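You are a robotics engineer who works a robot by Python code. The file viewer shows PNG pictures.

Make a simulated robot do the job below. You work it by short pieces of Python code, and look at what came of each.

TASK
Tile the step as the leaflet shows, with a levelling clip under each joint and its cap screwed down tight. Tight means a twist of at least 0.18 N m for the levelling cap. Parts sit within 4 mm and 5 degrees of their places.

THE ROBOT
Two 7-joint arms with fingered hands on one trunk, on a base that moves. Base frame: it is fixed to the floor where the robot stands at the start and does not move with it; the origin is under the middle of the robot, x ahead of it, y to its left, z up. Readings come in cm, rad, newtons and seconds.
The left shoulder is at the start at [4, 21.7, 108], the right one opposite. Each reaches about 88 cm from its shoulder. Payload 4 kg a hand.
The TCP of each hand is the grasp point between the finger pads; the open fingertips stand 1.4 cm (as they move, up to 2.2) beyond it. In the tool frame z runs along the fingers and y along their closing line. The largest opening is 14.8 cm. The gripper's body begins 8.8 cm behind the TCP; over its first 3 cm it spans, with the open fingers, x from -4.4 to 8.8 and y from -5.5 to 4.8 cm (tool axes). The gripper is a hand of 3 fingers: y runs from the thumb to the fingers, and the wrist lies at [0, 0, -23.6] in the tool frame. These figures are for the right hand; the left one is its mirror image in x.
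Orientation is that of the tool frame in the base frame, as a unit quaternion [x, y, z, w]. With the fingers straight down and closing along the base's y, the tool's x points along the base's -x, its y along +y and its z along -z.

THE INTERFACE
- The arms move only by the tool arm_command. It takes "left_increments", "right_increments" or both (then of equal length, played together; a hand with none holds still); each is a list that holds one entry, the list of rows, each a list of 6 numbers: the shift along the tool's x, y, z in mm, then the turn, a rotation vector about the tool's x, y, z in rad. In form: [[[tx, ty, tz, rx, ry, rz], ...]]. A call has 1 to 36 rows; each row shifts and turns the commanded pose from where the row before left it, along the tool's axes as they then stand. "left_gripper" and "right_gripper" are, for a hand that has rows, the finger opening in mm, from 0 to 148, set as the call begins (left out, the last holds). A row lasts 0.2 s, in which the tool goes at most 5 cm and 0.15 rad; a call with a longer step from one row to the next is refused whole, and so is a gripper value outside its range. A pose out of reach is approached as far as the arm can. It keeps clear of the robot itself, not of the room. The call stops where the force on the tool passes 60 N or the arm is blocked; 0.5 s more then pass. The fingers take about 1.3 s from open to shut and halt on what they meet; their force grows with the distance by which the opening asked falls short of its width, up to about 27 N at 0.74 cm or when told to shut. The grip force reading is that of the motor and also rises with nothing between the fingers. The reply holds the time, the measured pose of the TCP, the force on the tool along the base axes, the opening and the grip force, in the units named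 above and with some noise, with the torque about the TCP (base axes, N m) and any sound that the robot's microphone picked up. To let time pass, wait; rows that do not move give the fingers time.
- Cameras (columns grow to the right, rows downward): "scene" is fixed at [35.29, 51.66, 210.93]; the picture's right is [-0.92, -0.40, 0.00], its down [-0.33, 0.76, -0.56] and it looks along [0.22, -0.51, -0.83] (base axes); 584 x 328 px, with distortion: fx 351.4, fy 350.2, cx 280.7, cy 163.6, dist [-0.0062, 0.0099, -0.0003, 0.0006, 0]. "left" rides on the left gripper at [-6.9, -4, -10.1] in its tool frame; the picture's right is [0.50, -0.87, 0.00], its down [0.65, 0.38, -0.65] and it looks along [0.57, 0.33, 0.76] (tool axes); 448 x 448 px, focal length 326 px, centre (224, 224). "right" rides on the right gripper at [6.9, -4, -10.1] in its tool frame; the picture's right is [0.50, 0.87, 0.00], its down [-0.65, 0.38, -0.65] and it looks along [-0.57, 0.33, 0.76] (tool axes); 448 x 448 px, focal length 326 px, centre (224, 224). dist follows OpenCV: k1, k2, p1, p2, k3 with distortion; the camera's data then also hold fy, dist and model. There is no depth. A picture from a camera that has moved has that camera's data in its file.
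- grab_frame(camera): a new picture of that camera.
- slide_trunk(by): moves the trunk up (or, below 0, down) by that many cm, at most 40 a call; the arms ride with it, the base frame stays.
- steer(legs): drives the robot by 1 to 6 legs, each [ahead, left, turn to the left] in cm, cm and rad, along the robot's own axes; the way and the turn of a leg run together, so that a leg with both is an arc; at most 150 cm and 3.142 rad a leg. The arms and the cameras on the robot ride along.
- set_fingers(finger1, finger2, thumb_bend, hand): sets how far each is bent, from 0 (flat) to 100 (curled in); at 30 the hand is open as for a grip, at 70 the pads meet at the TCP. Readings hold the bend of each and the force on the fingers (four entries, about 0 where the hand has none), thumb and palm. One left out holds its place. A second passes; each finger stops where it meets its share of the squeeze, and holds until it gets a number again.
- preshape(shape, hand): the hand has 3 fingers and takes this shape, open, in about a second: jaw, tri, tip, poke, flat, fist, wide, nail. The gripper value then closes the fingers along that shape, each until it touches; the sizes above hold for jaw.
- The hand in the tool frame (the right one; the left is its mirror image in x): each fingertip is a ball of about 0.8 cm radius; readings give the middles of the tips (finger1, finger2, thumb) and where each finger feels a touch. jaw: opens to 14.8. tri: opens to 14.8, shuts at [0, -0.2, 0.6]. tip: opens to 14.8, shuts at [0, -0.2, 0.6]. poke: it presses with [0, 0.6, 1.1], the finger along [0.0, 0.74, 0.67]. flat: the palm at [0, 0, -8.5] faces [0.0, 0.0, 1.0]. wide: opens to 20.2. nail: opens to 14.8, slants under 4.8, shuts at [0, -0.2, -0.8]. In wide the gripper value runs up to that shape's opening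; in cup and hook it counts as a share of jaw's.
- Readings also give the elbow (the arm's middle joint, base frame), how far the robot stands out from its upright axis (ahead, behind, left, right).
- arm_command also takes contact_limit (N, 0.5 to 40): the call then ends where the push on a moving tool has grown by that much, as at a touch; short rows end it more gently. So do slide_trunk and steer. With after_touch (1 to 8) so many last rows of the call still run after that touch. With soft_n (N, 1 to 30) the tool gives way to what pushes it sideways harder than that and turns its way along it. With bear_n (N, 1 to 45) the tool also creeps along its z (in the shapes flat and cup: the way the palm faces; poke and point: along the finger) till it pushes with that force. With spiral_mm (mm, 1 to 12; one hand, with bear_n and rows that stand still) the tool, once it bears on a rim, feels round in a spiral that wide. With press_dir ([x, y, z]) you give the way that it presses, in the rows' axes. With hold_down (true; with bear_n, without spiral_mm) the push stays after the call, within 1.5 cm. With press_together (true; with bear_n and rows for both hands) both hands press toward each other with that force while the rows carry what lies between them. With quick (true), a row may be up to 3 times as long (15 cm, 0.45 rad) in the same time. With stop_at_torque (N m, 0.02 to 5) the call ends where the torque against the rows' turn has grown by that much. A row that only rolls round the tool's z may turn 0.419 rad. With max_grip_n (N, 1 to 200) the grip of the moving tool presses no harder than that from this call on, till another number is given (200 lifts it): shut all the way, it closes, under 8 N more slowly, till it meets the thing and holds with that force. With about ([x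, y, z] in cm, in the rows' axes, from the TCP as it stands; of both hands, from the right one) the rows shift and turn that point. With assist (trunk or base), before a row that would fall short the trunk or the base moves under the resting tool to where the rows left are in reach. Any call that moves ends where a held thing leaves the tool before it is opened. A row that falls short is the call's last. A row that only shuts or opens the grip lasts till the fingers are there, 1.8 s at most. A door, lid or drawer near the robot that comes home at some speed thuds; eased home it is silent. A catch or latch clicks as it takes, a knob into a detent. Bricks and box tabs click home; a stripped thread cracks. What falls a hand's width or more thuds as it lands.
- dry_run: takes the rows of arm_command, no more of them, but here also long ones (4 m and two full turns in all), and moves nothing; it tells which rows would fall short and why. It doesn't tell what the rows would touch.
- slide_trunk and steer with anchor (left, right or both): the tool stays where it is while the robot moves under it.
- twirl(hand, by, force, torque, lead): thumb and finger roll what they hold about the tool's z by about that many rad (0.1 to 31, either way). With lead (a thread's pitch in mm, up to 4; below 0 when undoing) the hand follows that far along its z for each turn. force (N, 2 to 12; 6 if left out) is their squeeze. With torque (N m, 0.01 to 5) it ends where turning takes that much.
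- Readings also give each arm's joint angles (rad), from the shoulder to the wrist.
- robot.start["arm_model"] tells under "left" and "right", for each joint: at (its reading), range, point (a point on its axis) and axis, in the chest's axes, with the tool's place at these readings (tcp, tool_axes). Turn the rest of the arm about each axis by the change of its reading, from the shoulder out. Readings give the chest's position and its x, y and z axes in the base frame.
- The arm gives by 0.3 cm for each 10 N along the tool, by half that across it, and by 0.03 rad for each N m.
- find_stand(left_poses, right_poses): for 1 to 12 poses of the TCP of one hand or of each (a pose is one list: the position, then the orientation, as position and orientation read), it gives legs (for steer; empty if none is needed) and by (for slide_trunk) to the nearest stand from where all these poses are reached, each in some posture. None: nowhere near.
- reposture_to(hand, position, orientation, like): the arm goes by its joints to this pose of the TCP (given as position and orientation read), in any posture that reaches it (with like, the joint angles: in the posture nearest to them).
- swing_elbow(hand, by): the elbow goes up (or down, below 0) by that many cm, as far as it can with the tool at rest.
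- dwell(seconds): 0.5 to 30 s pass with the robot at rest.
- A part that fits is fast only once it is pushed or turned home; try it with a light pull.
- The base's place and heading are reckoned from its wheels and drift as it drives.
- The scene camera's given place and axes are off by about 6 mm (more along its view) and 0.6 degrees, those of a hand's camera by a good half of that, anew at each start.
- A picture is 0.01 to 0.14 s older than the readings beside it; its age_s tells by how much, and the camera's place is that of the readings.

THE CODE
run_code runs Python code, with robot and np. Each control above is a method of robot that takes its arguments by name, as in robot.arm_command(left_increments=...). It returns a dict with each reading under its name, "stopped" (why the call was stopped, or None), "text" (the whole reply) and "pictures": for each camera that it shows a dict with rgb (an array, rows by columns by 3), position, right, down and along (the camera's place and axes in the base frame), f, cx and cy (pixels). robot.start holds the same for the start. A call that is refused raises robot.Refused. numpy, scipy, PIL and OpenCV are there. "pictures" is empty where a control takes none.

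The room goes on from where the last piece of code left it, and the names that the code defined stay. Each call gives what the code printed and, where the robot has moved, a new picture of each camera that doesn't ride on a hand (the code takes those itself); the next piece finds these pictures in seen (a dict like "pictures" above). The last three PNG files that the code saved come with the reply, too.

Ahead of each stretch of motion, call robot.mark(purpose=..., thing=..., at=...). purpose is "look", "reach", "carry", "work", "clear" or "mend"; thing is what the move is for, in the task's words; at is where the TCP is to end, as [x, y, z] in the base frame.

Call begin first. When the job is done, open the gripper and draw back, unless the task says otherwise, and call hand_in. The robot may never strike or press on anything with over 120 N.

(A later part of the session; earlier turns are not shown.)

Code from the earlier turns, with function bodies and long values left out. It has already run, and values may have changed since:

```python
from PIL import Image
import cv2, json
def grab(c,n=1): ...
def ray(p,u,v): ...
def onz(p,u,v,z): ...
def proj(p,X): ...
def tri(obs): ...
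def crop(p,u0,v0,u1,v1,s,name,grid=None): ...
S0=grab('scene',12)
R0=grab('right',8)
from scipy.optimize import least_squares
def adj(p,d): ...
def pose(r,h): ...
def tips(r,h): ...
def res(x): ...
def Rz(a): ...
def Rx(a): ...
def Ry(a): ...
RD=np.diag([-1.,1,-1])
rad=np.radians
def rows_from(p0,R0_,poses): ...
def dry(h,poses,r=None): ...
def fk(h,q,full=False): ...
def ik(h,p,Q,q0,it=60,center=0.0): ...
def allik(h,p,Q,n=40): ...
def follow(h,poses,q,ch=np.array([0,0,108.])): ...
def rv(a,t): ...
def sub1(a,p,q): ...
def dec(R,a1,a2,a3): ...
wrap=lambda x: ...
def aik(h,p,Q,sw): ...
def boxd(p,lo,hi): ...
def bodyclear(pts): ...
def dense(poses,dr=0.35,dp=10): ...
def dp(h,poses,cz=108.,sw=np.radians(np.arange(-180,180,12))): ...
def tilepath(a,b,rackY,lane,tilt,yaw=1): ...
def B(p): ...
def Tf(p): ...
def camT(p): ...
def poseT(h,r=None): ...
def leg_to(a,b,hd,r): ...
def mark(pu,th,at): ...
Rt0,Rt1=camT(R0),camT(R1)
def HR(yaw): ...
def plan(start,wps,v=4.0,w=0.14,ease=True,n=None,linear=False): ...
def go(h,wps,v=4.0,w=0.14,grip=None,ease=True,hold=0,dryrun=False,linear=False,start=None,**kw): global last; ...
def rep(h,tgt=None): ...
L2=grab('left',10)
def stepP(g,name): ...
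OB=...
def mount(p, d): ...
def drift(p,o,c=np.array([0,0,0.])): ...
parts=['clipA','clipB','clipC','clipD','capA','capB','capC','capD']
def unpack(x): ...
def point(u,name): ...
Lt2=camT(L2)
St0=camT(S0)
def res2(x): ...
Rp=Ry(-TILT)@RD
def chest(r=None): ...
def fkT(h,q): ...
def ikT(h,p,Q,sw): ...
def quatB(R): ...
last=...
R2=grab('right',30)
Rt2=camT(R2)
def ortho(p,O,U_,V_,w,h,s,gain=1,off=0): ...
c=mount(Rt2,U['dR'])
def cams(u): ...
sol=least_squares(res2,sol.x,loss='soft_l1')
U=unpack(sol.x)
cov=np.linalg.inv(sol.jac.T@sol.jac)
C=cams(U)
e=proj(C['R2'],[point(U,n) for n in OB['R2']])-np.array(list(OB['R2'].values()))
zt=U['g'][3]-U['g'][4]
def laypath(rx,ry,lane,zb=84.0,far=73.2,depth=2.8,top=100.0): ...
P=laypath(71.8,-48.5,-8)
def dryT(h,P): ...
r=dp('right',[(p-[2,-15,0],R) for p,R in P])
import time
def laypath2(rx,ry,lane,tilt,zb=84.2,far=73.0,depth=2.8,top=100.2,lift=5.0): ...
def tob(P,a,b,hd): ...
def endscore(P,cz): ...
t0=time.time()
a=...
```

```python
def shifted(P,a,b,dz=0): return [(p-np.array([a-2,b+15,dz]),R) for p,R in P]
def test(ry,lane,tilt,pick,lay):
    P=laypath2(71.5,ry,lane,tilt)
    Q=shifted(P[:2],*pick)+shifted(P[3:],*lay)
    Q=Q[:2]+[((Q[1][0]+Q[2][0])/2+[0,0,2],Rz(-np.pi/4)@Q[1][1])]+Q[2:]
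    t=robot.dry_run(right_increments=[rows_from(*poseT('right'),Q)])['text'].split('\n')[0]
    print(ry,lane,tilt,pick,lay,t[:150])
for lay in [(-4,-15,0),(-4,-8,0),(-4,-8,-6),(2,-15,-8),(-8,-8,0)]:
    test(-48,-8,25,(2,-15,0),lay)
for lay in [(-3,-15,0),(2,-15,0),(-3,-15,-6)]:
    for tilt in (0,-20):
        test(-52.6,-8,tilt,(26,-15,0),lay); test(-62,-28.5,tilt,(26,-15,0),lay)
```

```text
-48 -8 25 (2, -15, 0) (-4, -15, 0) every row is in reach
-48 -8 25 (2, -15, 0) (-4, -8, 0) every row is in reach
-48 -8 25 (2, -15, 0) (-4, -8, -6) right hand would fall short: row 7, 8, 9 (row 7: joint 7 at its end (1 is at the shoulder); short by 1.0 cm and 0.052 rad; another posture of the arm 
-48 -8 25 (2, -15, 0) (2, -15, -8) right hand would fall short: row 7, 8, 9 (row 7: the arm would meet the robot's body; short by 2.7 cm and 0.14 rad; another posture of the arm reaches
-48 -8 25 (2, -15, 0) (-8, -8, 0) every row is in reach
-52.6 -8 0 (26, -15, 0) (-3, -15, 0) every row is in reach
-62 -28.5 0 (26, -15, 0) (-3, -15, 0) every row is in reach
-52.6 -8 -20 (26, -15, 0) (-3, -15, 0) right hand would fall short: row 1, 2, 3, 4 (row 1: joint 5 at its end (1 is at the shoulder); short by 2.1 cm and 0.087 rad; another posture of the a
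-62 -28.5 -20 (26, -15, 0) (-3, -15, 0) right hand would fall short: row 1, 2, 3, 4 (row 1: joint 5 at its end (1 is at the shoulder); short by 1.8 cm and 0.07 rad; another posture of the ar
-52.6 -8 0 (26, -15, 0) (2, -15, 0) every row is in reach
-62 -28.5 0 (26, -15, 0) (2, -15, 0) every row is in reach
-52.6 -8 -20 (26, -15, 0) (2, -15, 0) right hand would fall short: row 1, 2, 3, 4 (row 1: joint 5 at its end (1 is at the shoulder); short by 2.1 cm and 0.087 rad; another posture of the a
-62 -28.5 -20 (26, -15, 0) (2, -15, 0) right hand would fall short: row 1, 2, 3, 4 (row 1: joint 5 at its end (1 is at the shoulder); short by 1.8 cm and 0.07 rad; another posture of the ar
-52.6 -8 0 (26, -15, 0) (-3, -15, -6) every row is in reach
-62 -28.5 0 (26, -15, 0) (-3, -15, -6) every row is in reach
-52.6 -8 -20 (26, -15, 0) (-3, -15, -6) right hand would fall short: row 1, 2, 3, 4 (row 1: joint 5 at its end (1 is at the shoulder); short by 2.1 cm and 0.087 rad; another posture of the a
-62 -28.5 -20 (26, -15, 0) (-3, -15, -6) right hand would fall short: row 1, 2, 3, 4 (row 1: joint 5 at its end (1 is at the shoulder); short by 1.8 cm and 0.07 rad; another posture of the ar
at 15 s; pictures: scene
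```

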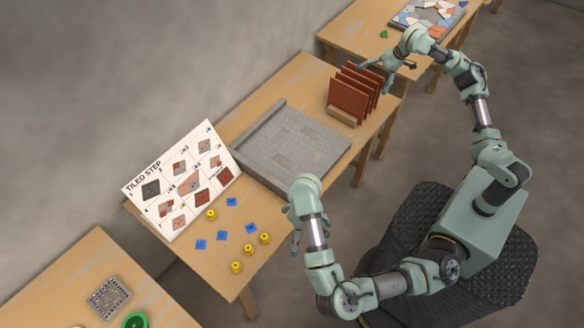

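```python
for tilt in (11,13,15,18):
    test(-48,-8,tilt,(2,-15,0),(2,-15,0))
    P=laypath2(71.3,-48,-8,tilt); D=[poseT('right')]+P
    D=dense(D,0.2,6)[1:]
    if len(D)<=36: dryT('right',D)
    else: print(len(D))
```

```text
-48 -8 11 (2, -15, 0) (2, -15, 0) right hand would fall short: row 7 (row 7: joint 6, 7 at its end (1 is at the shoulder); short by 1.0 cm and 0.052 rad; another posture of the arm rea
right hand would fall short: row 20 (row 20: joint 6, 7 at its end (1 is at the shoulder); short by 1.0 cm and 0.052 rad; another posture of the arm reaches the last pose; with assist the robot looks for a place from which the rows are in reach)
right fingertips at the last pose, as now bent (base frame): [[50.8, -15.6, 88.7], [44.4, -28.2, 88.7], [47.6, -21.9, 76.4]]
-48 -8 13 (2, -15, 0) (2, -15, 0) right hand would fall short: row 7, 8, 9 (row 7: joint 7 at its end (1 is at the shoulder); short by 3.4 cm and 0.192 rad; another posture of the arm 
right hand would fall short: row 19, 20, 21, 22, 23 (row 19: joint 7 at its end (1 is at the shoulder); short by 1.4 cm and 0.07 rad; another posture of the arm reaches the last pose; with assist the robot looks for a place from which the rows are in reach)
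right fingertips at the last pose, as now bent (base frame): [[51.1, -15.7, 88.7], [44.2, -28.1, 88.7], [47.6, -21.9, 76.4]]
-48 -8 15 (2, -15, 0) (2, -15, 0) right hand would fall short: row 7, 8, 9 (row 7: the arm would meet the robot's body; short by 3.2 cm and 0.192 rad; another posture of the arm reache
right hand would fall short: row 19, 20, 21, 22, 23 (row 19: the arm would meet the robot's body; short by 1.2 cm and 0.07 rad; another posture of the arm reaches the last pose; with assist the robot looks for a place from which the rows are in reach)
right fingertips at the last pose, as now bent (base frame): [[51.3, -15.9, 88.8], [43.9, -28.0, 88.7], [47.6, -21.9, 76.5]]
-48 -8 18 (2, -15, 0) (2, -15, 0) right hand would fall short: row 7, 8, 9 (row 7: the arm would meet the robot's body; short by 3.3 cm and 0.175 rad; another posture of the arm reache
right hand would fall short: row 19, 20, 21, 22, 23 (row 19: the arm would meet the robot's body; short by 1.2 cm and 0.07 rad; another posture of the arm reaches the last pose; with assist the robot looks for a place from which the rows are in reach)
right fingertips at the last pose, as now bent (base frame): [[51.5, -16.1, 88.8], [43.6, -27.9, 88.7], [47.6, -22.0, 76.4]]
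at 15 s; pictures: scene
```

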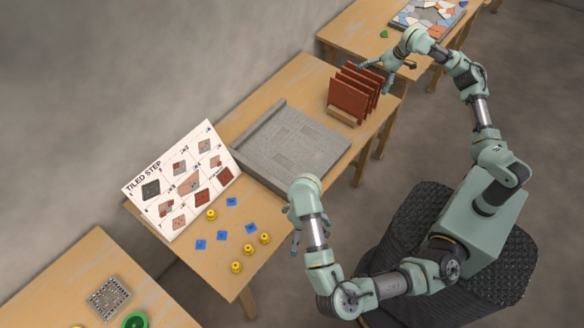

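```python
def pushpose(x,y,lean,zb=84.2,r=6.9,yaw=0):
    # thumb and finger1 are the low pair; (x,y) is the middle between their tip centres
    R=Rz(rad(yaw))@Ry(-rad(lean))@HR(-30); mid=np.array([np.cos(rad(-30)),np.sin(rad(-30)),0])*r/2+[0,0,0.9]
    return np.array([x,y,zb+0.95])-R@mid,R
def test2(ry,lane,tilt,pick,lay,lean=45,end=74.5,far=73.0):
    P=laypath2(71.3,ry,lane,tilt,far=far)+[pushpose(51,lane,lean),pushpose(end,lane,lean)]
    Q=shifted(P[:2],*pick)+shifted(P[2:],*lay)
    D=dense([poseT('right')]+Q,0.25,9)[1:]
    t=robot.dry_run(right_increments=[rows_from(*poseT('right'),D)])['text'].split('\n')[0]
    print(ry,lane,tilt,pick,lay,len(D),t[:150])
for tilt in (7,9): test2(-48,-8,tilt,(2,-15,0),(2,-15,0))
for lay in [(0,-15,0),(0,-8,0),(-2,-8,0),(-2,-4,0),(-4,-4,0)]: test2(-48,-8,10,(2,-15,0),lay)
for lay in [(2,-15,0),(0,-15,0),(0,-10,0)]:
    test2(-52.6,-28.5,0,(26,-15,0),lay); test2(-57.3,-8,0,(26,-15,0),lay,end=56)
```

```text
-48 -8 7 (2, -15, 0) (2, -15, 0) 28 right hand would fall short: row 4 (row 4: the arm is stretched; short by 4.7 cm and 0.0 rad; another posture of the arm reaches the last pose; with a
-48 -8 9 (2, -15, 0) (2, -15, 0) 28 right hand would fall short: row 4 (row 4: the arm is stretched; short by 1.0 cm and 0.0 rad; another posture of the arm reaches the last pose; with a
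-48 -8 10 (2, -15, 0) (0, -15, 0) 28 every row is in reach
-48 -8 10 (2, -15, 0) (0, -8, 0) 28 every row is in reach
-48 -8 10 (2, -15, 0) (-2, -8, 0) 28 every row is in reach
-48 -8 10 (2, -15, 0) (-2, -4, 0) 28 every row is in reach
-48 -8 10 (2, -15, 0) (-4, -4, 0) 28 every row is in reach
-52.6 -28.5 0 (26, -15, 0) (2, -15, 0) 28 every row is in reach
-57.3 -8 0 (26, -15, 0) (2, -15, 0) 26 every row is in reach
-52.6 -28.5 0 (26, -15, 0) (0, -15, 0) 28 every row is in reach
-57.3 -8 0 (26, -15, 0) (0, -15, 0) 26 every row is in reach
-52.6 -28.5 0 (26, -15, 0) (0, -10, 0) 28 every row is in reach
-57.3 -8 0 (26, -15, 0) (0, -10, 0) 26 every row is in reach
at 15 s; pictures: scene
```

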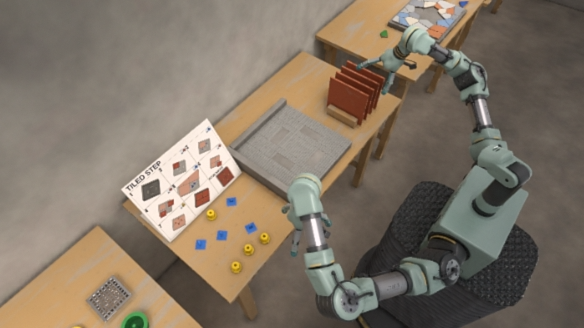

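```python
Rp=Ry(-rad(12))@RD
mark('reach','first tile',[71.3,-47.6,97.4])
go('right',[((67,-48.5,107.5),Ry(-rad(16))@RD),((70.6,-47.6,103.6),Rp)],v=2.2,grip=36,hold=1)
print(last['right_fingertips'])
R3=grab('right',10); Rt3=camT(R3)
def overlay(p,cam,X,name,s=3,box=(0,0,448,448),lines=()):
    u0,v0,u1,v1=box; im=cv2.resize(p['rgb'][v0:v1,u0:u1],None,fx=s,fy=s,interpolation=cv2.INTER_CUBIC).copy()
    f=lambda uv:tuple(int(x) for x in np.round((uv-[u0,v0]+0.5)*s-0.5))
    if len(X):
        for uv in proj(cam,X): cv2.drawMarker(im,f(uv),(255,0,0),0,9,1)
    for Ln in lines:
        uv=proj(cam,Ln)
        for a,b in zip(uv[:-1],uv[1:]): cv2.line(im,f(a),f(b),(0,255,0),1)
    for u in range((u0//20+1)*20,u1,20): x=int((u-u0+0.5)*s); cv2.line(im,(x,0),(x,8),(255,0,0),1); cv2.putText(im,str(u),(x-12,20),0,0.4,(255,0,0),1)
    for v in range((v0//20+1)*20,v1,20): y=int((v-v0+0.5)*s); cv2.line(im,(0,y),(8,y),(255,0,0),1); cv2.putText(im,str(v),(10,y+4),0,0.4,(255,0,0),1)
    Image.fromarray(im).save(name)
def tipsT(h,r=None): return Tf(tips(r or last,h))
c=mount(Rt3,U['dR'])
overlay(R3,c,tipsT('right'),'r.png',lines=[[point(U,'t1 ft'),point(U,'t1 nt')*0.8+0.2*point(U,'t1 ft')]])
print(proj(Rt3,tipsT('right')),proj(c,tipsT('right')))
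```

```text
t17.1 right p[ 70.63 -47.75 103.6 ] F[0.87 0.25 0.3 ] M[-0.01  0.01  0.01] gap 3.36 grip 0.1 ff[0.1, 0.1, 0.0, 0.0, 0.1, 0.0] q[ 1.84  0.42 -1.43  0.57  2.18 -2.11 -0.69] stopped=None err[ 0.03 -0.15 -0.  ] [-0.001, 0.001, -0.001] right joints allow a turn about the tool's z of: [3.84, -2.269]
[[1.36, 0.84, 0.24], [-1.33, 0.8, 0.32], [0.03, -2.22, 0.45]]
[[258.11 192.65]
 [222.25 235.61]
 [170.93 181.35]] [[239.97 197.87]
 [206.65 238.98]
 [155.04 186.58]]
at 17 s; pictures: scene, r.png
```

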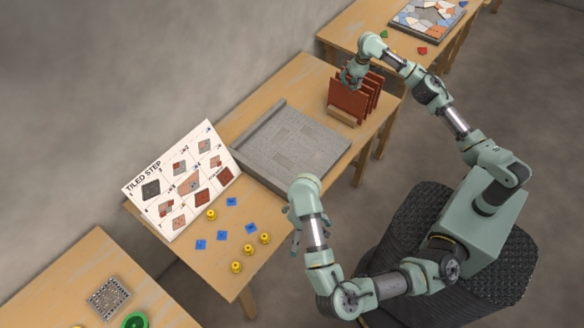

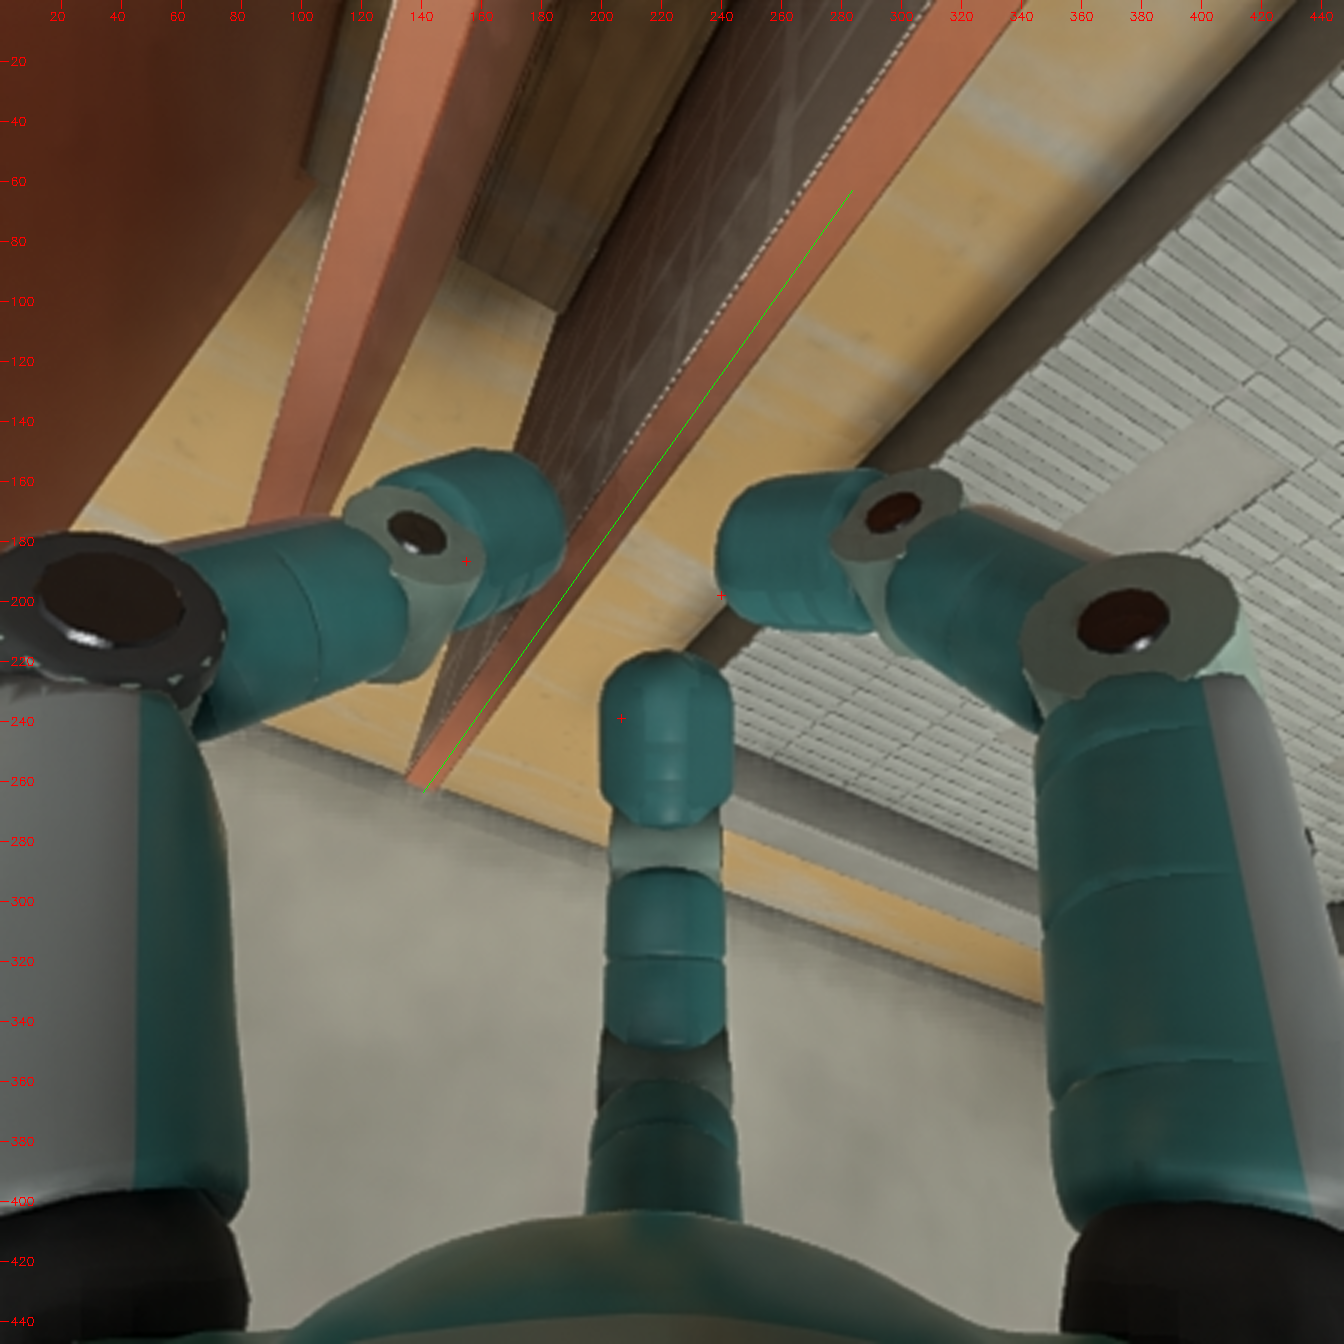

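```python
p,R=poseT('right')
def toolcam(c,p,R):
    q=dict(c); q['position']=R.T@(c['position']-p)
    for k in ['right','down','along']: q[k]=R.T@c[k]
    return q
ct=toolcam(Rt3,p,R); print(ct['position'])
def onplane(c,u,v,n,d):
    o,r=ray(c,u,v); return o+r*(d-o@n)/(r@n)
ex=np.array([1.,0,0])
print('thumb distal joint',onplane(ct,138.5,177,ex,0.85),'mid joint',onplane(ct,37,198,ex,1.05),'tip',onplane(ct,167,172,ex,0))
n1=np.array([0.5,-0.866,0]); 
for nm,uv,d in [('f1 distal',(297.5,170.5),0.85),('f1 mid',(373.5,206.5),1.05)]:
    X=onplane(ct,*uv,n1,d); print(nm,X,'r',X@[0.866,0.5,0])
print(robot.dry_run(right_increments=[[[0,0,0,0,0,0]]])['text']); print(tips(last,'right'))
print(last['text'])
crop(R3,100,120,340,300,6,'r.png',10)
```

```text
[ 6.97 -3.9  -9.95]
thumb distal joint [ 0.85 -3.45 -1.31] mid joint [ 1.05 -5.39 -3.97] tip [ 0.   -2.44  0.98]
f1 distal [ 3.33  0.94 -0.86] r 3.3533427399967586
f1 mid [ 4.66  1.48 -3.91] r 4.77569999625981
every row is in reach
right fingertips at the last pose, as now bent (base frame): [[53.9, -63.9, 103.0], [56.5, -64.7, 103.5], [54.4, -67.2, 103.1]]
[[ 53.96 -64.02 103.08]
 [ 56.49 -64.78 103.56]
 [ 54.42 -67.33 103.16]]
t: 17.1
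left_position: [48.35, 9.45, 110.04]
left_orientation: [0.999, 0.036, 0.0, 0.002]
left_wrist_force: [-0.3, 0.4, 0.2]
left_moment: [0.01, 0.0, -0.01]
left_finger_gap: 14.78
left_grip_force: 0.0
left_shape: jaw
left_bend: [30.0, 30.0, 30.0]
left_finger forces: [0.0, 0.0, 0.0, 0.0, 0.1, 0.1]
left_fingertips: [[-7.08, 4.16, 0.57], [7.07, 4.12, 0.57], [-0.02, -8.22, 0.54]]
left_joint angles: [2.295, 1.021, -1.758, 1.653, -2.187, 2.573, 1.557]
left_elbow: [31.44, 28.38, 121.6]
right_position: [54.96, -65.18, 103.6]
right_orientation: [0.137, 0.985, -0.015, 0.103]
right_wrist_force: [0.9, 0.0, 0.3]
right_moment: [-0.01, 0.01, 0.01]
right_finger_gap: 3.36
right_grip_force: 0.1
right_shape: jaw
right_bend: [67.0, 67.0, 60.0]
right_finger forces: [0.1, 0.1, 0.0, 0.0, 0.1, 0.0]
right_fingertips: [[1.36, 0.84, 0.24], [-1.33, 0.8, 0.32], [0.03, -2.22, 0.45]]
right_joint angles: [1.841, 0.417, -1.426, 0.574, 2.18, -2.114, -0.693]
right_elbow: [24.31, -57.99, 117.73]
right joints allow a turn about the tool's z of: [3.84, -2.269]
trunk travel left (down, up): [-25.0, 25.6]
robot x, y, heading: [-2.34, -15.07, -0.275]
stands out: [73.8, 27.6, 58.4, 40.9]
chest position: [-2.09, -15.16, 107.92]
chest axes: [[0.9626, -0.271, -0.0023], [0.271, 0.9626, -0.0003], [0.0023, -0.0003, 1.0]]
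at 17 s; pictures: scene, r.png
```

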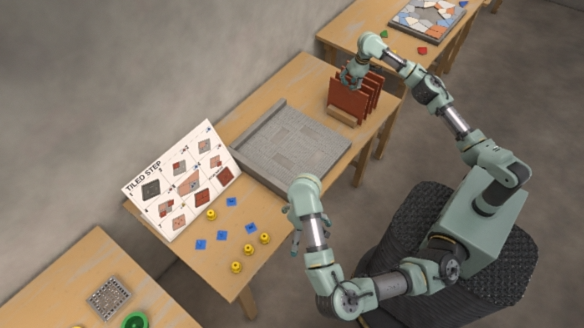

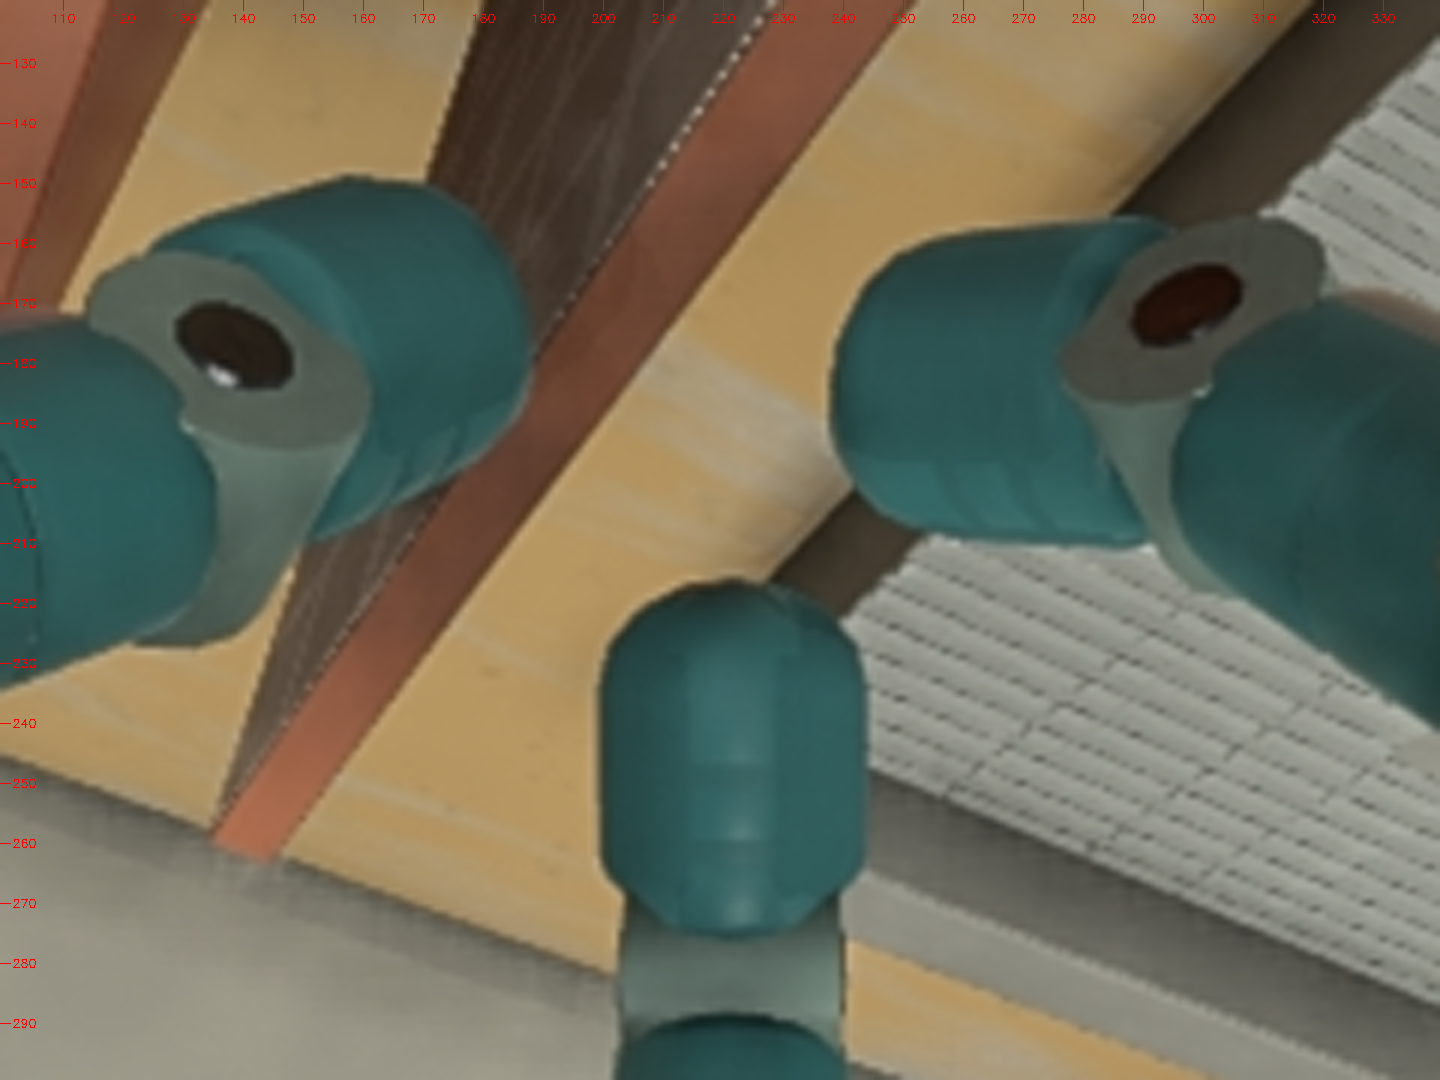

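```python
tips3=tipsT('right'); 
OB['R3']={'t1 ft':(139.5,261)}
def unpack(x): return dict(g=x[:12],dR=x[12:18],dL=x[18:24],dS=x[24:30],od=x[30:33],xy=x[33:49].reshape(8,2),hcap=x[49],rack=x[50:56],ln=x[56:60],dx=x[60:64])
def point(u,name):
    g=u['g']; zt=g[3]-g[4]
    if name in parts: return np.r_[u['xy'][parts.index(name)],zt+(u['hcap'] if name[1]=='a' else 0.2)]
    if name[0]=='t' and name[1].isdigit():
        x,y,yaw,pit,T,lean=u['rack']; i=int(name[1])-1; T=20.0; top=name[4]=='t'
        return np.array([x+u['dx'][i],y,zt])+Rz(yaw)@np.array([T/2*(1 if name[3]=='f' else -1),-pit*i+u['ln'][i]*top,T*top])
    return stepP(g,name)
def cams(u): return {'R0':drift(mount(Rt0,u['dR']),u['od']),'R1':mount(Rt1,u['dR']),'R2':mount(Rt2,u['dR']),'R3':mount(Rt3,u['dR']),'L2':mount(Lt2,u['dL']),'S':drift(mount(St0,u['dS']),u['od'])}
def lined(c,A,Bp,uv):
    a,b=proj(c,[A,Bp]); d=(b-a)/np.linalg.norm(b-a); return d[0]*(uv[1]-a[1])-d[1]*(uv[0]-a[0])
tcpL2=None
def res3(x):
    u=unpack(x); C=cams(u); o=[res2(x),u['ln']/0.3,u['dx']/0.2,[(u['rack'][4]-20),u['rack'][5]]]
    o.append((proj(C['R3'],tips3[1])[0]-proj(Rt3,tips3[1])[0]-[-0.7,0])/[1,3])
    near=Lt2['position']+13*Lt2['along']; o.append((proj(C['L2'],near)[0]-proj(Lt2,near)[0]-[-1,2])/[1.5,3])
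    for t,uv in [('t1',(325,0)),('t1',(238,120)),('t2',(144.5,0)),('t2',(92,175))]:
        A=point(u,t+' ft'); o.append([lined(C['R3'],A,0.3*A+0.7*point(u,t+' nt'),uv)/1.0])
    return np.concatenate(o)
sol=least_squares(res3,np.r_[sol.x[:56],np.zeros(8)],loss='soft_l1'); U=unpack(sol.x); print(sol.cost,len(sol.fun))
np.set_printoptions(precision=3)
for k in ['g','dR','dL','od','rack','ln','dx']: print(k,U[k])
np.set_printoptions(precision=2); C=cams(U)
for k,ob in OB.items():
    e=proj(C[k],[point(U,n) for n in ob])-np.array(list(ob.values())); print(k,e.std().round(2),[(n,x.round(1)) for n,x in zip(ob,e) if abs(x).max()>1.3])
print([ (point(U,f't{i} ft')+point(U,f't{i} nt'))/2 for i in (1,2,3,4)])
zt=U['g'][3]-U['g'][4]
print('thick',onz(C['R3'],311,0,zt+20),onz(C['R3'],339,0,zt+20),onz(C['R3'],131,0,zt+20),onz(C['R3'],158,0,zt+20))
print('table edge',[onz(C['R1'],*uv,zt) for uv in [(0,32),(290,188)]],[onz(C['L2'],*uv,zt) for uv in [(23,160.5),(400,97)]])
```

```text
102.1116388597863 305
g [95.439  2.595  0.001 84.627  3.857  2.871 37.874  2.786 20.124 10.037  4.892  2.067]
dR [ 0.235 -0.151 -0.513 -0.003  0.006 -0.002]
dL [-0.069 -0.045 -0.412  0.     0.    -0.001]
od [ 0.272 -0.214 -0.004]
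rack [ 71.228 -48.381   0.01    4.597  20.      0.   ]
ln [ 0.038  0.036 -0.027 -0.026]
dx [ 0.01   0.019 -0.009 -0.02 ]
R0 0.48 []
R1 0.56 [('N fl', array([1.5, 0.4])), ('L nr', array([-2. ,  0.2]))]
L2 0.58 [('nl in top', array([-1.4, -0.1])), ('in top', array([2.3, 0.1]))]
S 0.52 [('nr top', array([ 1.3, -0.3])), ('in top', array([-1.6, -1. ]))]
R2 0.84 [('t1 nt', array([-1.5, -0.9])), ('t1 ft', array([-0.7, -1.5])), ('t3 ft', array([-0.3, -2. ])), ('t4 ft', array([ 0.2, -1.9])), ('R nl', array([-1.6,  1.2])), ('F fr', array([-1.3, -0.1])), ('F nl', array([ 2. , -0.8]))]
R3 0.15 []
[array([ 71.24, -48.34, 100.77]), array([ 71.29, -52.94, 100.77]), array([ 71.31, -57.6 , 100.77]), array([ 71.35, -62.2 , 100.77])]
thick [ 63.41 -48.78 100.77] [ 62.99 -48.09 100.77] [ 66.26 -53.43 100.77] [ 65.81 -52.7  100.77]
table edge [array([ 53.36, -73.25,  80.77]), array([ 53.98, -29.52,  80.77])] [array([53.39, -7.92, 80.77]), array([53.24, 41.69, 80.77])]
at 17 s; pictures: none, as the robot has not moved
```

```python
go('right',[((71.15,-47.78,101.8),Rp),((71.2,-47.78,99.1),Rp)],v=1.0,contact_limit=5)
print(last['right_fingertips'],last['right_bend'])
R4=grab('right',6); Rt4=camT(R4); c=mount(Rt4,U['dR'])
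overlay(R4,c,tipsT('right'),'r.png',s=2,lines=[[point(U,'t1 ft'),point(U,'t1 nt')*0.7+0.3*point(U,'t1 ft')]])
```

```text
t19.5 right p[ 71.13 -47.83  99.02] F[-0.78 -0.53 -0.2 ] M[-0.01  0.05  0.03] gap 3.71 grip 0.1 ff[0.1, 0.1, 0.0, 0.0, 0.1, 0.1] q[ 1.76  0.46 -1.42  0.68  2.12 -2.02 -0.69] stopped=None err[-0.07 -0.05 -0.08] [-0.001, 0.001, -0.001] right joints allow a turn about the tool's z of: [3.84, -2.269]
[[2.12, 1.29, 0.5], [-2.25, 1.35, 0.49], [0.03, -2.55, 0.63]] [61.0, 61.0, 60.0]
at 19 s; pictures: scene, r.png
```

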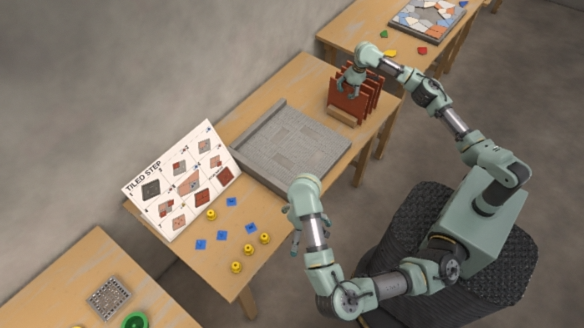

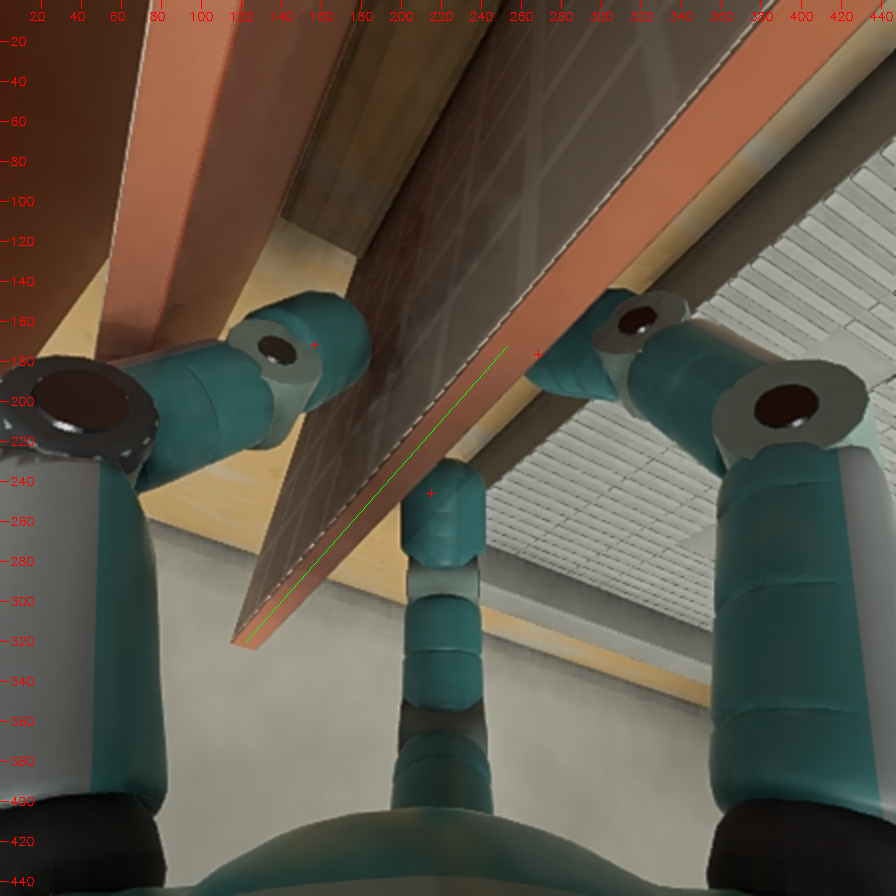

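```python
R4=grab('right',1); crop(R4,100,120,360,340,5,'r.png',10)
```

```text
at 19 s; pictures: r.png
```

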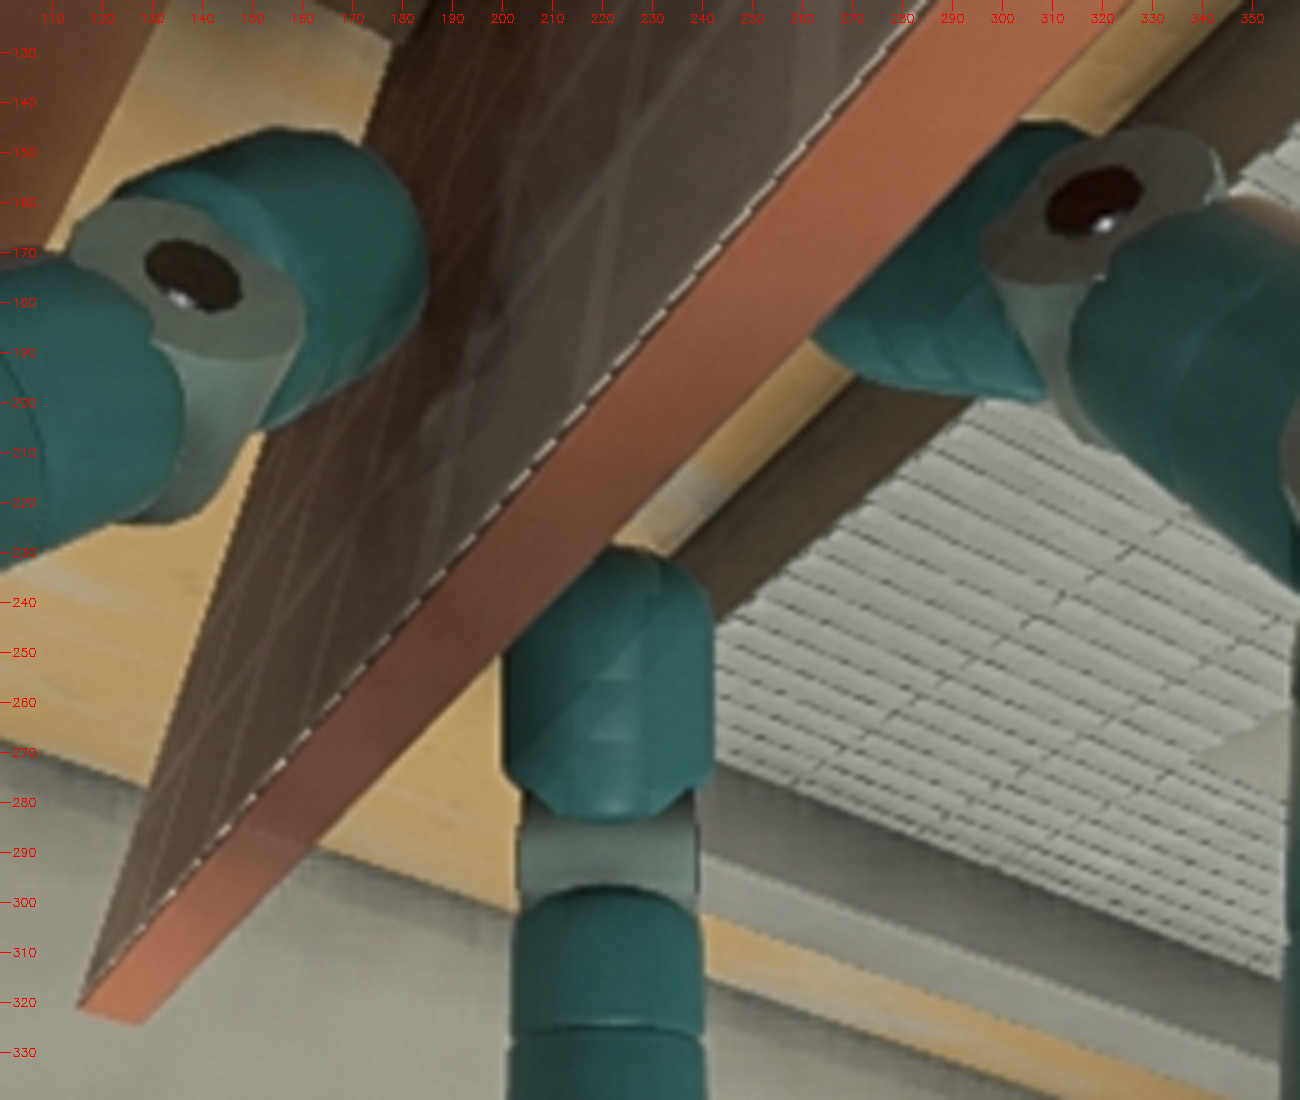

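```python
def still(h,n=1,grip=None,**kw):
    global last
    a={h+'_increments':[[[0.0]*6]*n]}
    if grip is not None: a[h+'_gripper']=grip
    last=robot.arm_command(**a,**kw); rep(h); print(last[h+'_fingertips'],last[h+'_bend'])
still('right',1,0)
```

```text
t21.1 right p[ 71.08 -47.81  99.07] F[ 0.72  1.14 -0.1 ] M[0.   0.02 0.04] gap 0.85 grip 18.7 ff[0.0, 1.7, 0.0, 0.0, 1.7, 0.2] q[ 1.76  0.47 -1.42  0.68  2.12 -2.02 -0.69] stopped=None right joints allow a turn about the tool's z of: [3.84, -2.269]
[[1.34, 0.79, 0.59], [-0.69, 0.46, 0.75], [-0.01, -1.58, 0.72]] [66.0, 69.0, 67.0]
at 21 s; pictures: scene
```

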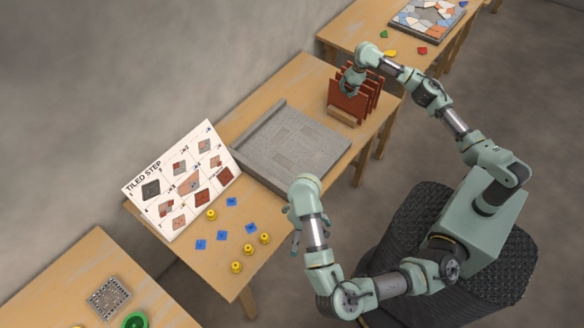

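```python
still('right',4)
R4=grab('right',1); crop(R4,60,60,400,360,4,'r.png',10)
```

```text
t22.7 right p[ 71.16 -47.72  98.96] F[ 0.67  0.19 -1.  ] M[-0.02 -0.01 -0.02] gap 0.95 grip 26.6 ff[0.0, 26.1, 0.0, 0.0, 24.4, 0.0] q[ 1.76  0.47 -1.42  0.69  2.12 -2.02 -0.68] stopped=None right joints allow a turn about the tool's z of: [3.84, -2.269]
[[0.75, 0.46, 0.29], [-0.46, 0.48, 0.34], [0.04, -1.29, 0.55]] [71.0, 71.0, 66.0]
at 23 s; pictures: scene, r.png
```

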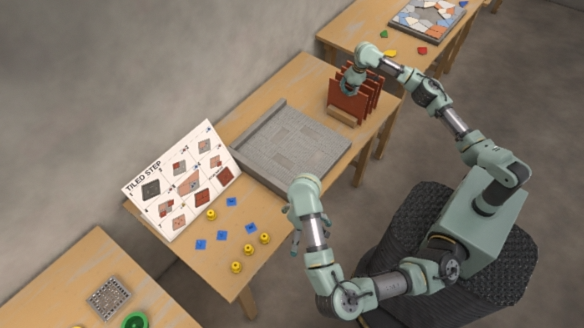

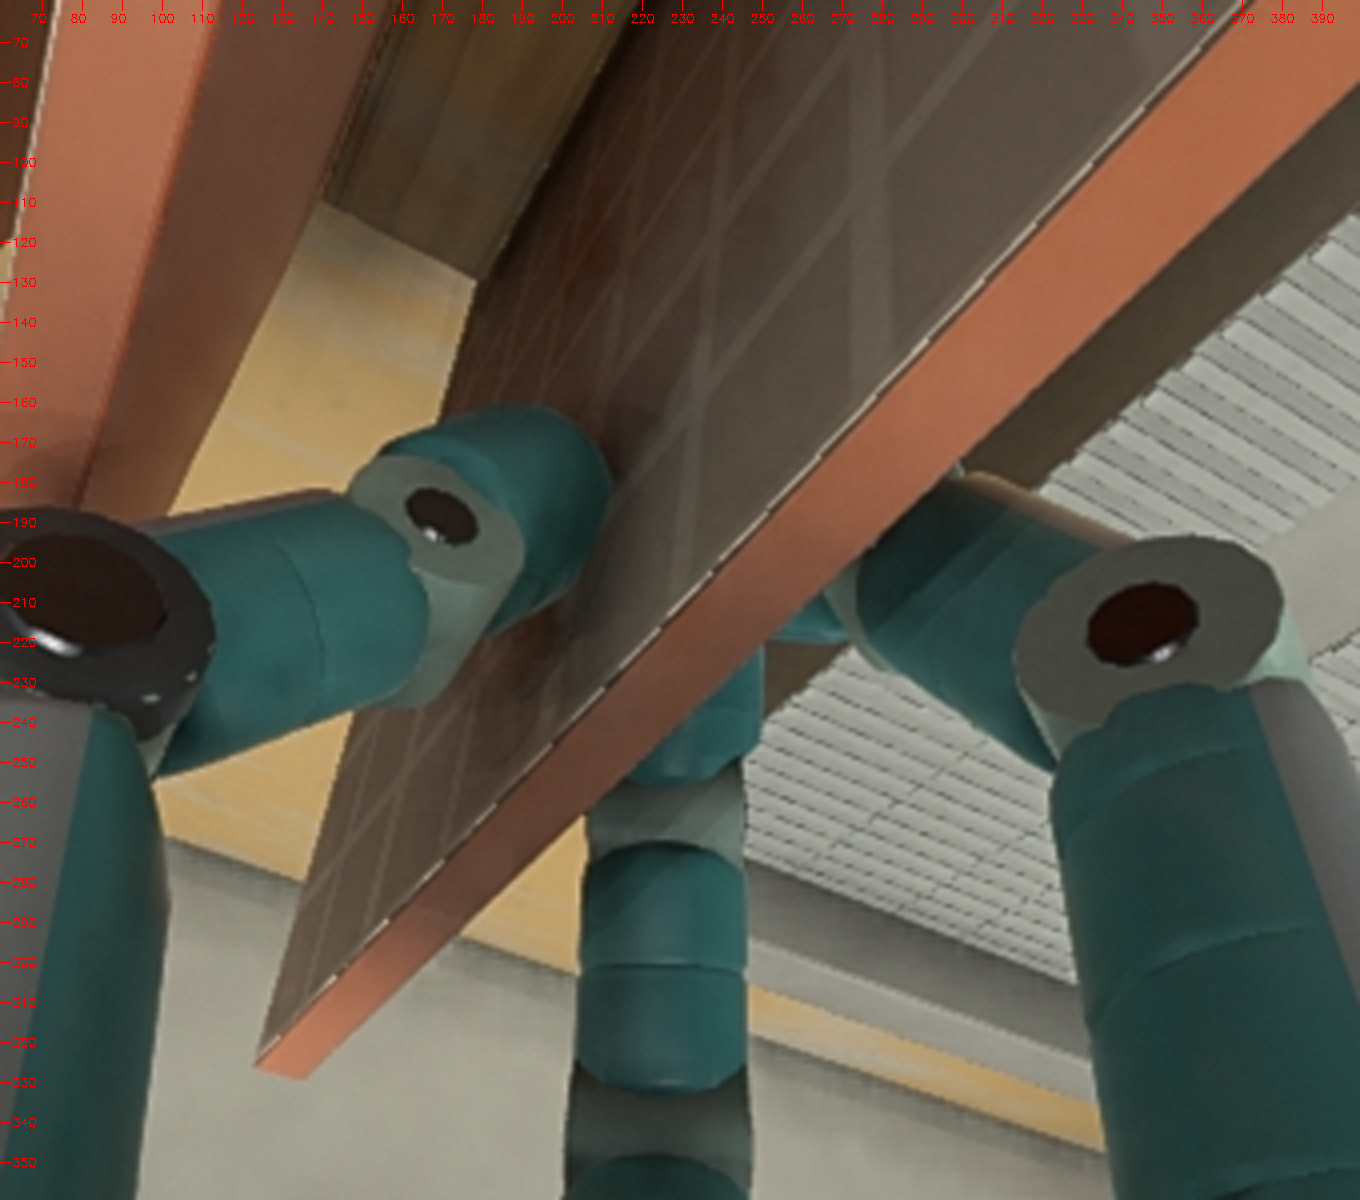

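```python
print('\n'.join(l for l in last['text'].split('\n') if l.startswith('right')))
Rt4=camT(R4); c=mount(Rt4,U['dR']); p,R=poseT('right')
for uv in [(123.5,326),(135,329),(372,60),(400,81),(250,190),(272,197)]:
    X=onz(c,*uv,100.77); print(X,R.T@(X-p))
```

```text
right_position: [55.48, -65.29, 98.96]
right_orientation: [0.137, 0.985, -0.015, 0.102]
right_wrist_force: [0.7, 0.0, -1.0]
right_mean force: [0.54, -0.49, -0.02]
right_moment: [-0.02, 0.0, -0.02]
right_finger_gap: 0.95
right_grip_force: 26.6
right_shape: jaw
right_bend: [71.0, 71.0, 66.0]
right_finger forces: [0.0, 26.1, 0.0, 0.0, 24.4, 0.0]
right_fingertips: [[0.75, 0.46, 0.29], [-0.46, 0.48, 0.34], [0.04, -1.29, 0.55]]
right_touch: [-, [-0.11, 0.26, 0.38], [-0.01, -0.81, 0.5]]
right_joint angles: [1.759, 0.468, -1.417, 0.688, 2.117, -2.018, -0.684]
right_elbow: [23.7, -59.31, 114.76]
right joints allow a turn about the tool's z of: [3.84, -2.269]
[ 81.48 -48.15 100.77] [-10.47  -0.42   0.35]
[ 81.43 -47.44 100.77] [-10.42   0.28   0.34]
[ 63.17 -48.33 100.77] [ 7.45 -0.62 -3.41]
[ 63.17 -47.54 100.77] [ 7.45  0.17 -3.41]
[ 67.54 -48.3  100.77] [ 3.17 -0.59 -2.51]
[ 67.41 -47.62 100.77] [ 3.3   0.1  -2.54]
at 23 s; pictures: none, as the robot has not moved
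```

```python
mark('carry','first tile',[53.5,-8,85])
p,R=poseT('right')
go('right',[((71.15,-47.75,101.5),Rp),((70.6,-47.7,104.2),Rp)],v=1.3,hold=2)
print(last['right_mean force'],last['right_fingertips'],last.get('right_touch'))
R5=grab('right',4); crop(R5,0,0,448,448,2,'r.png',20); S=grab('scene',4); crop(S,280,30,420,150,7,'s1.png',10)
```

```text
t25.1 right p[ 70.58 -47.59 104.33] F[ 1.24  0.04 -7.2 ] M[ 0.03  0.02 -0.04] gap 0.94 grip 27.0 ff[0.0, 0.1, 0.0, 0.0, 24.1, 0.1] q[ 1.84  0.42 -1.39  0.57  2.17 -2.14 -0.68] stopped=None err[-0.02  0.11  0.13] [0.005, -0.004, -0.0] right joints allow a turn about the tool's z of: [3.84, -2.443]
[-0.09, 0.4, -6.67] [[0.58, 0.43, 0.33], [-0.39, 0.56, 0.38], [0.04, -1.29, 0.55]] [None, None, [-0.03, -0.75, 0.54]]
at 25 s; pictures: scene, r.png, s1.png
```

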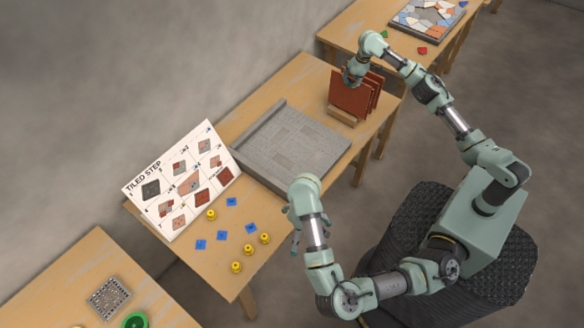

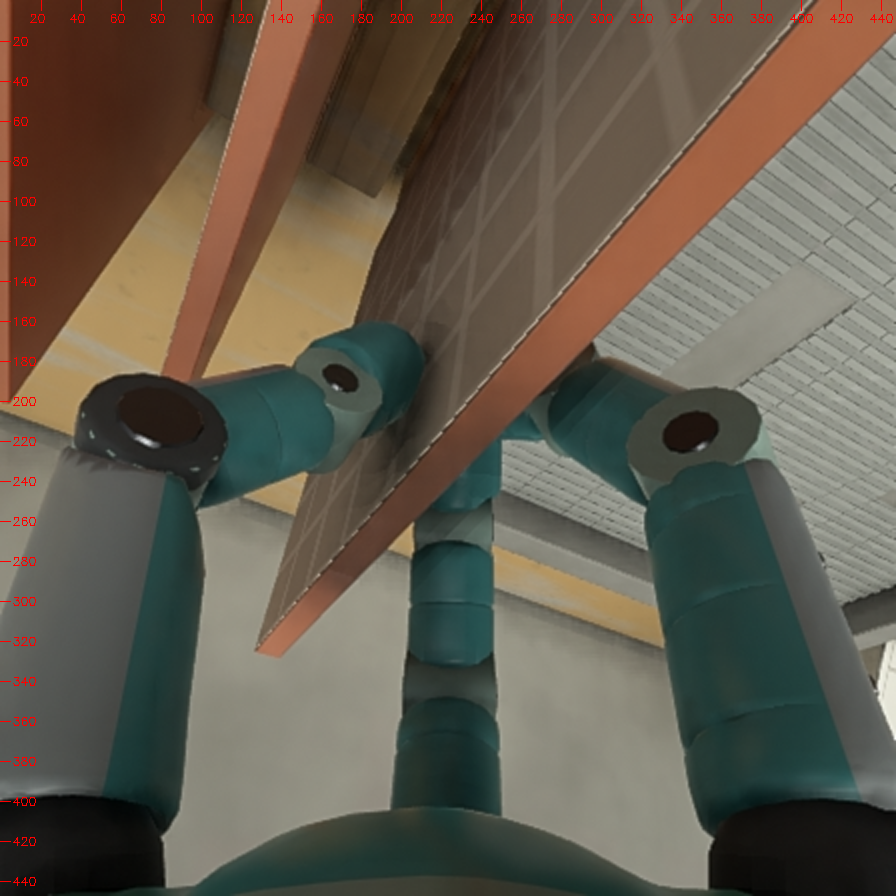

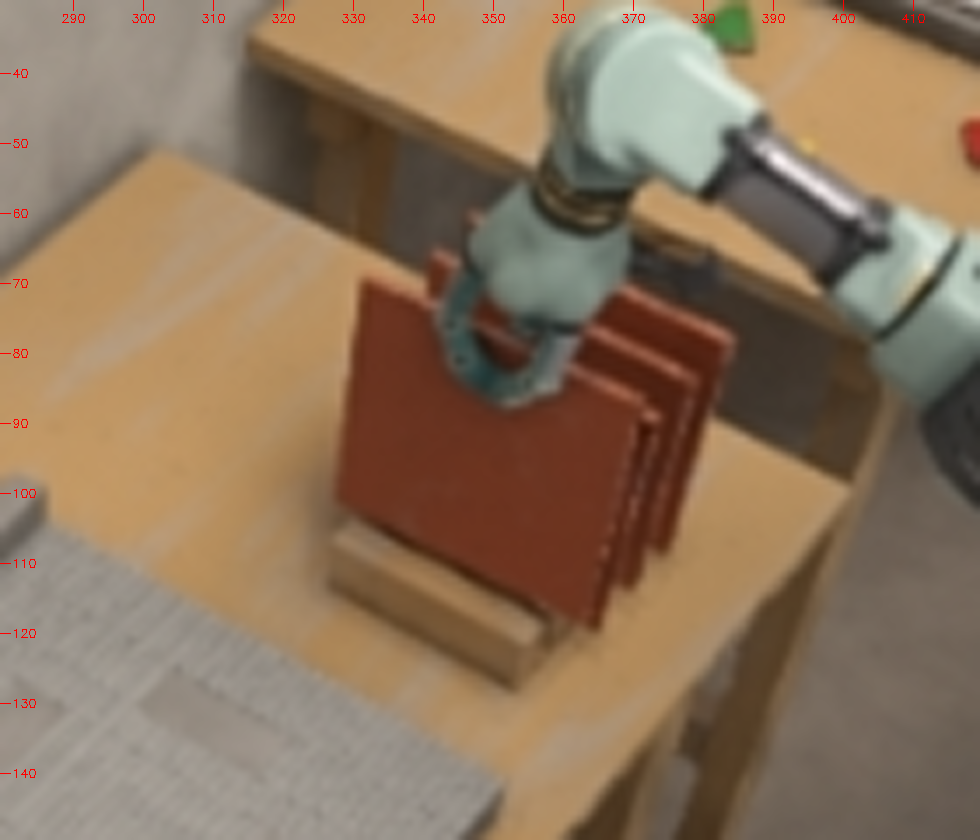

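```python
ZB=84.6
def laypose(edge,lane,t,tilt,zb=ZB,Lb=17.7,lag=0,lift=0):
    # tile inclined t deg from upright, lower edge at X'=edge on the bed; pinch point Lb up the tile
    t=rad(t); R=Ry(-(t-rad(lag)))@Rz(-np.pi/2)@Ry(-rad(tilt))@RD
    pin=np.array([edge,lane,zb+lift])+Ry(-t)@np.array([0.4,0,Lb])
    return pin-R@np.array([0,-0.2,0.5]),R
def test3(a,b,edge=70):
    s=poseT('right'); lane=-8.9; mv=np.array([a-2,b+15,0])
    P=[(np.array([63.5,-20,105.5]),Rz(-np.pi/4)@Rp)]+[laypose(edge,lane,15,12,lift=2.5),laypose(edge,lane,15,12)]+[laypose(e,lane,t,12,lag=l) for t,e,l in [(30,edge,0),(45,edge,2),(60,71,4),(75,71.6,6),(90,71.8,6)]]
    P+=[(P[-1][0]-[3.8,0,0],P[-1][1]),pushpose(50,lane,45,ZB),pushpose(74,lane+1.5,45,ZB)]
    D=dense([s]+shifted(P,a,b),0.2,8)[1:]
    print(a,b,len(D),robot.dry_run(right_increments=[rows_from(*s,D)])['text'].split('\n')[0][:160])
for a,b in [(-2,0),(0,0),(-4,0),(-2,-4),(0,-4),(-2,3)]: test3(a,b)
```

```text
-2 0 32 every row is in reach
0 0 32 every row is in reach
-4 0 32 right hand would fall short: row 9 (row 9: the arm is stretched; short by 1.8 cm and 0.122 rad; another posture of the arm reaches the last pose; with assist th
-2 -4 32 every row is in reach
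0 -4 32 right hand would fall short: row 18, 19, 20, 21, 22, 23 (row 18: joint 7 at its end (1 is at the shoulder); short by 2.0 cm and 0.105 rad; another posture of th
-2 3 32 every row is in reach
at 25 s; pictures: scene
```

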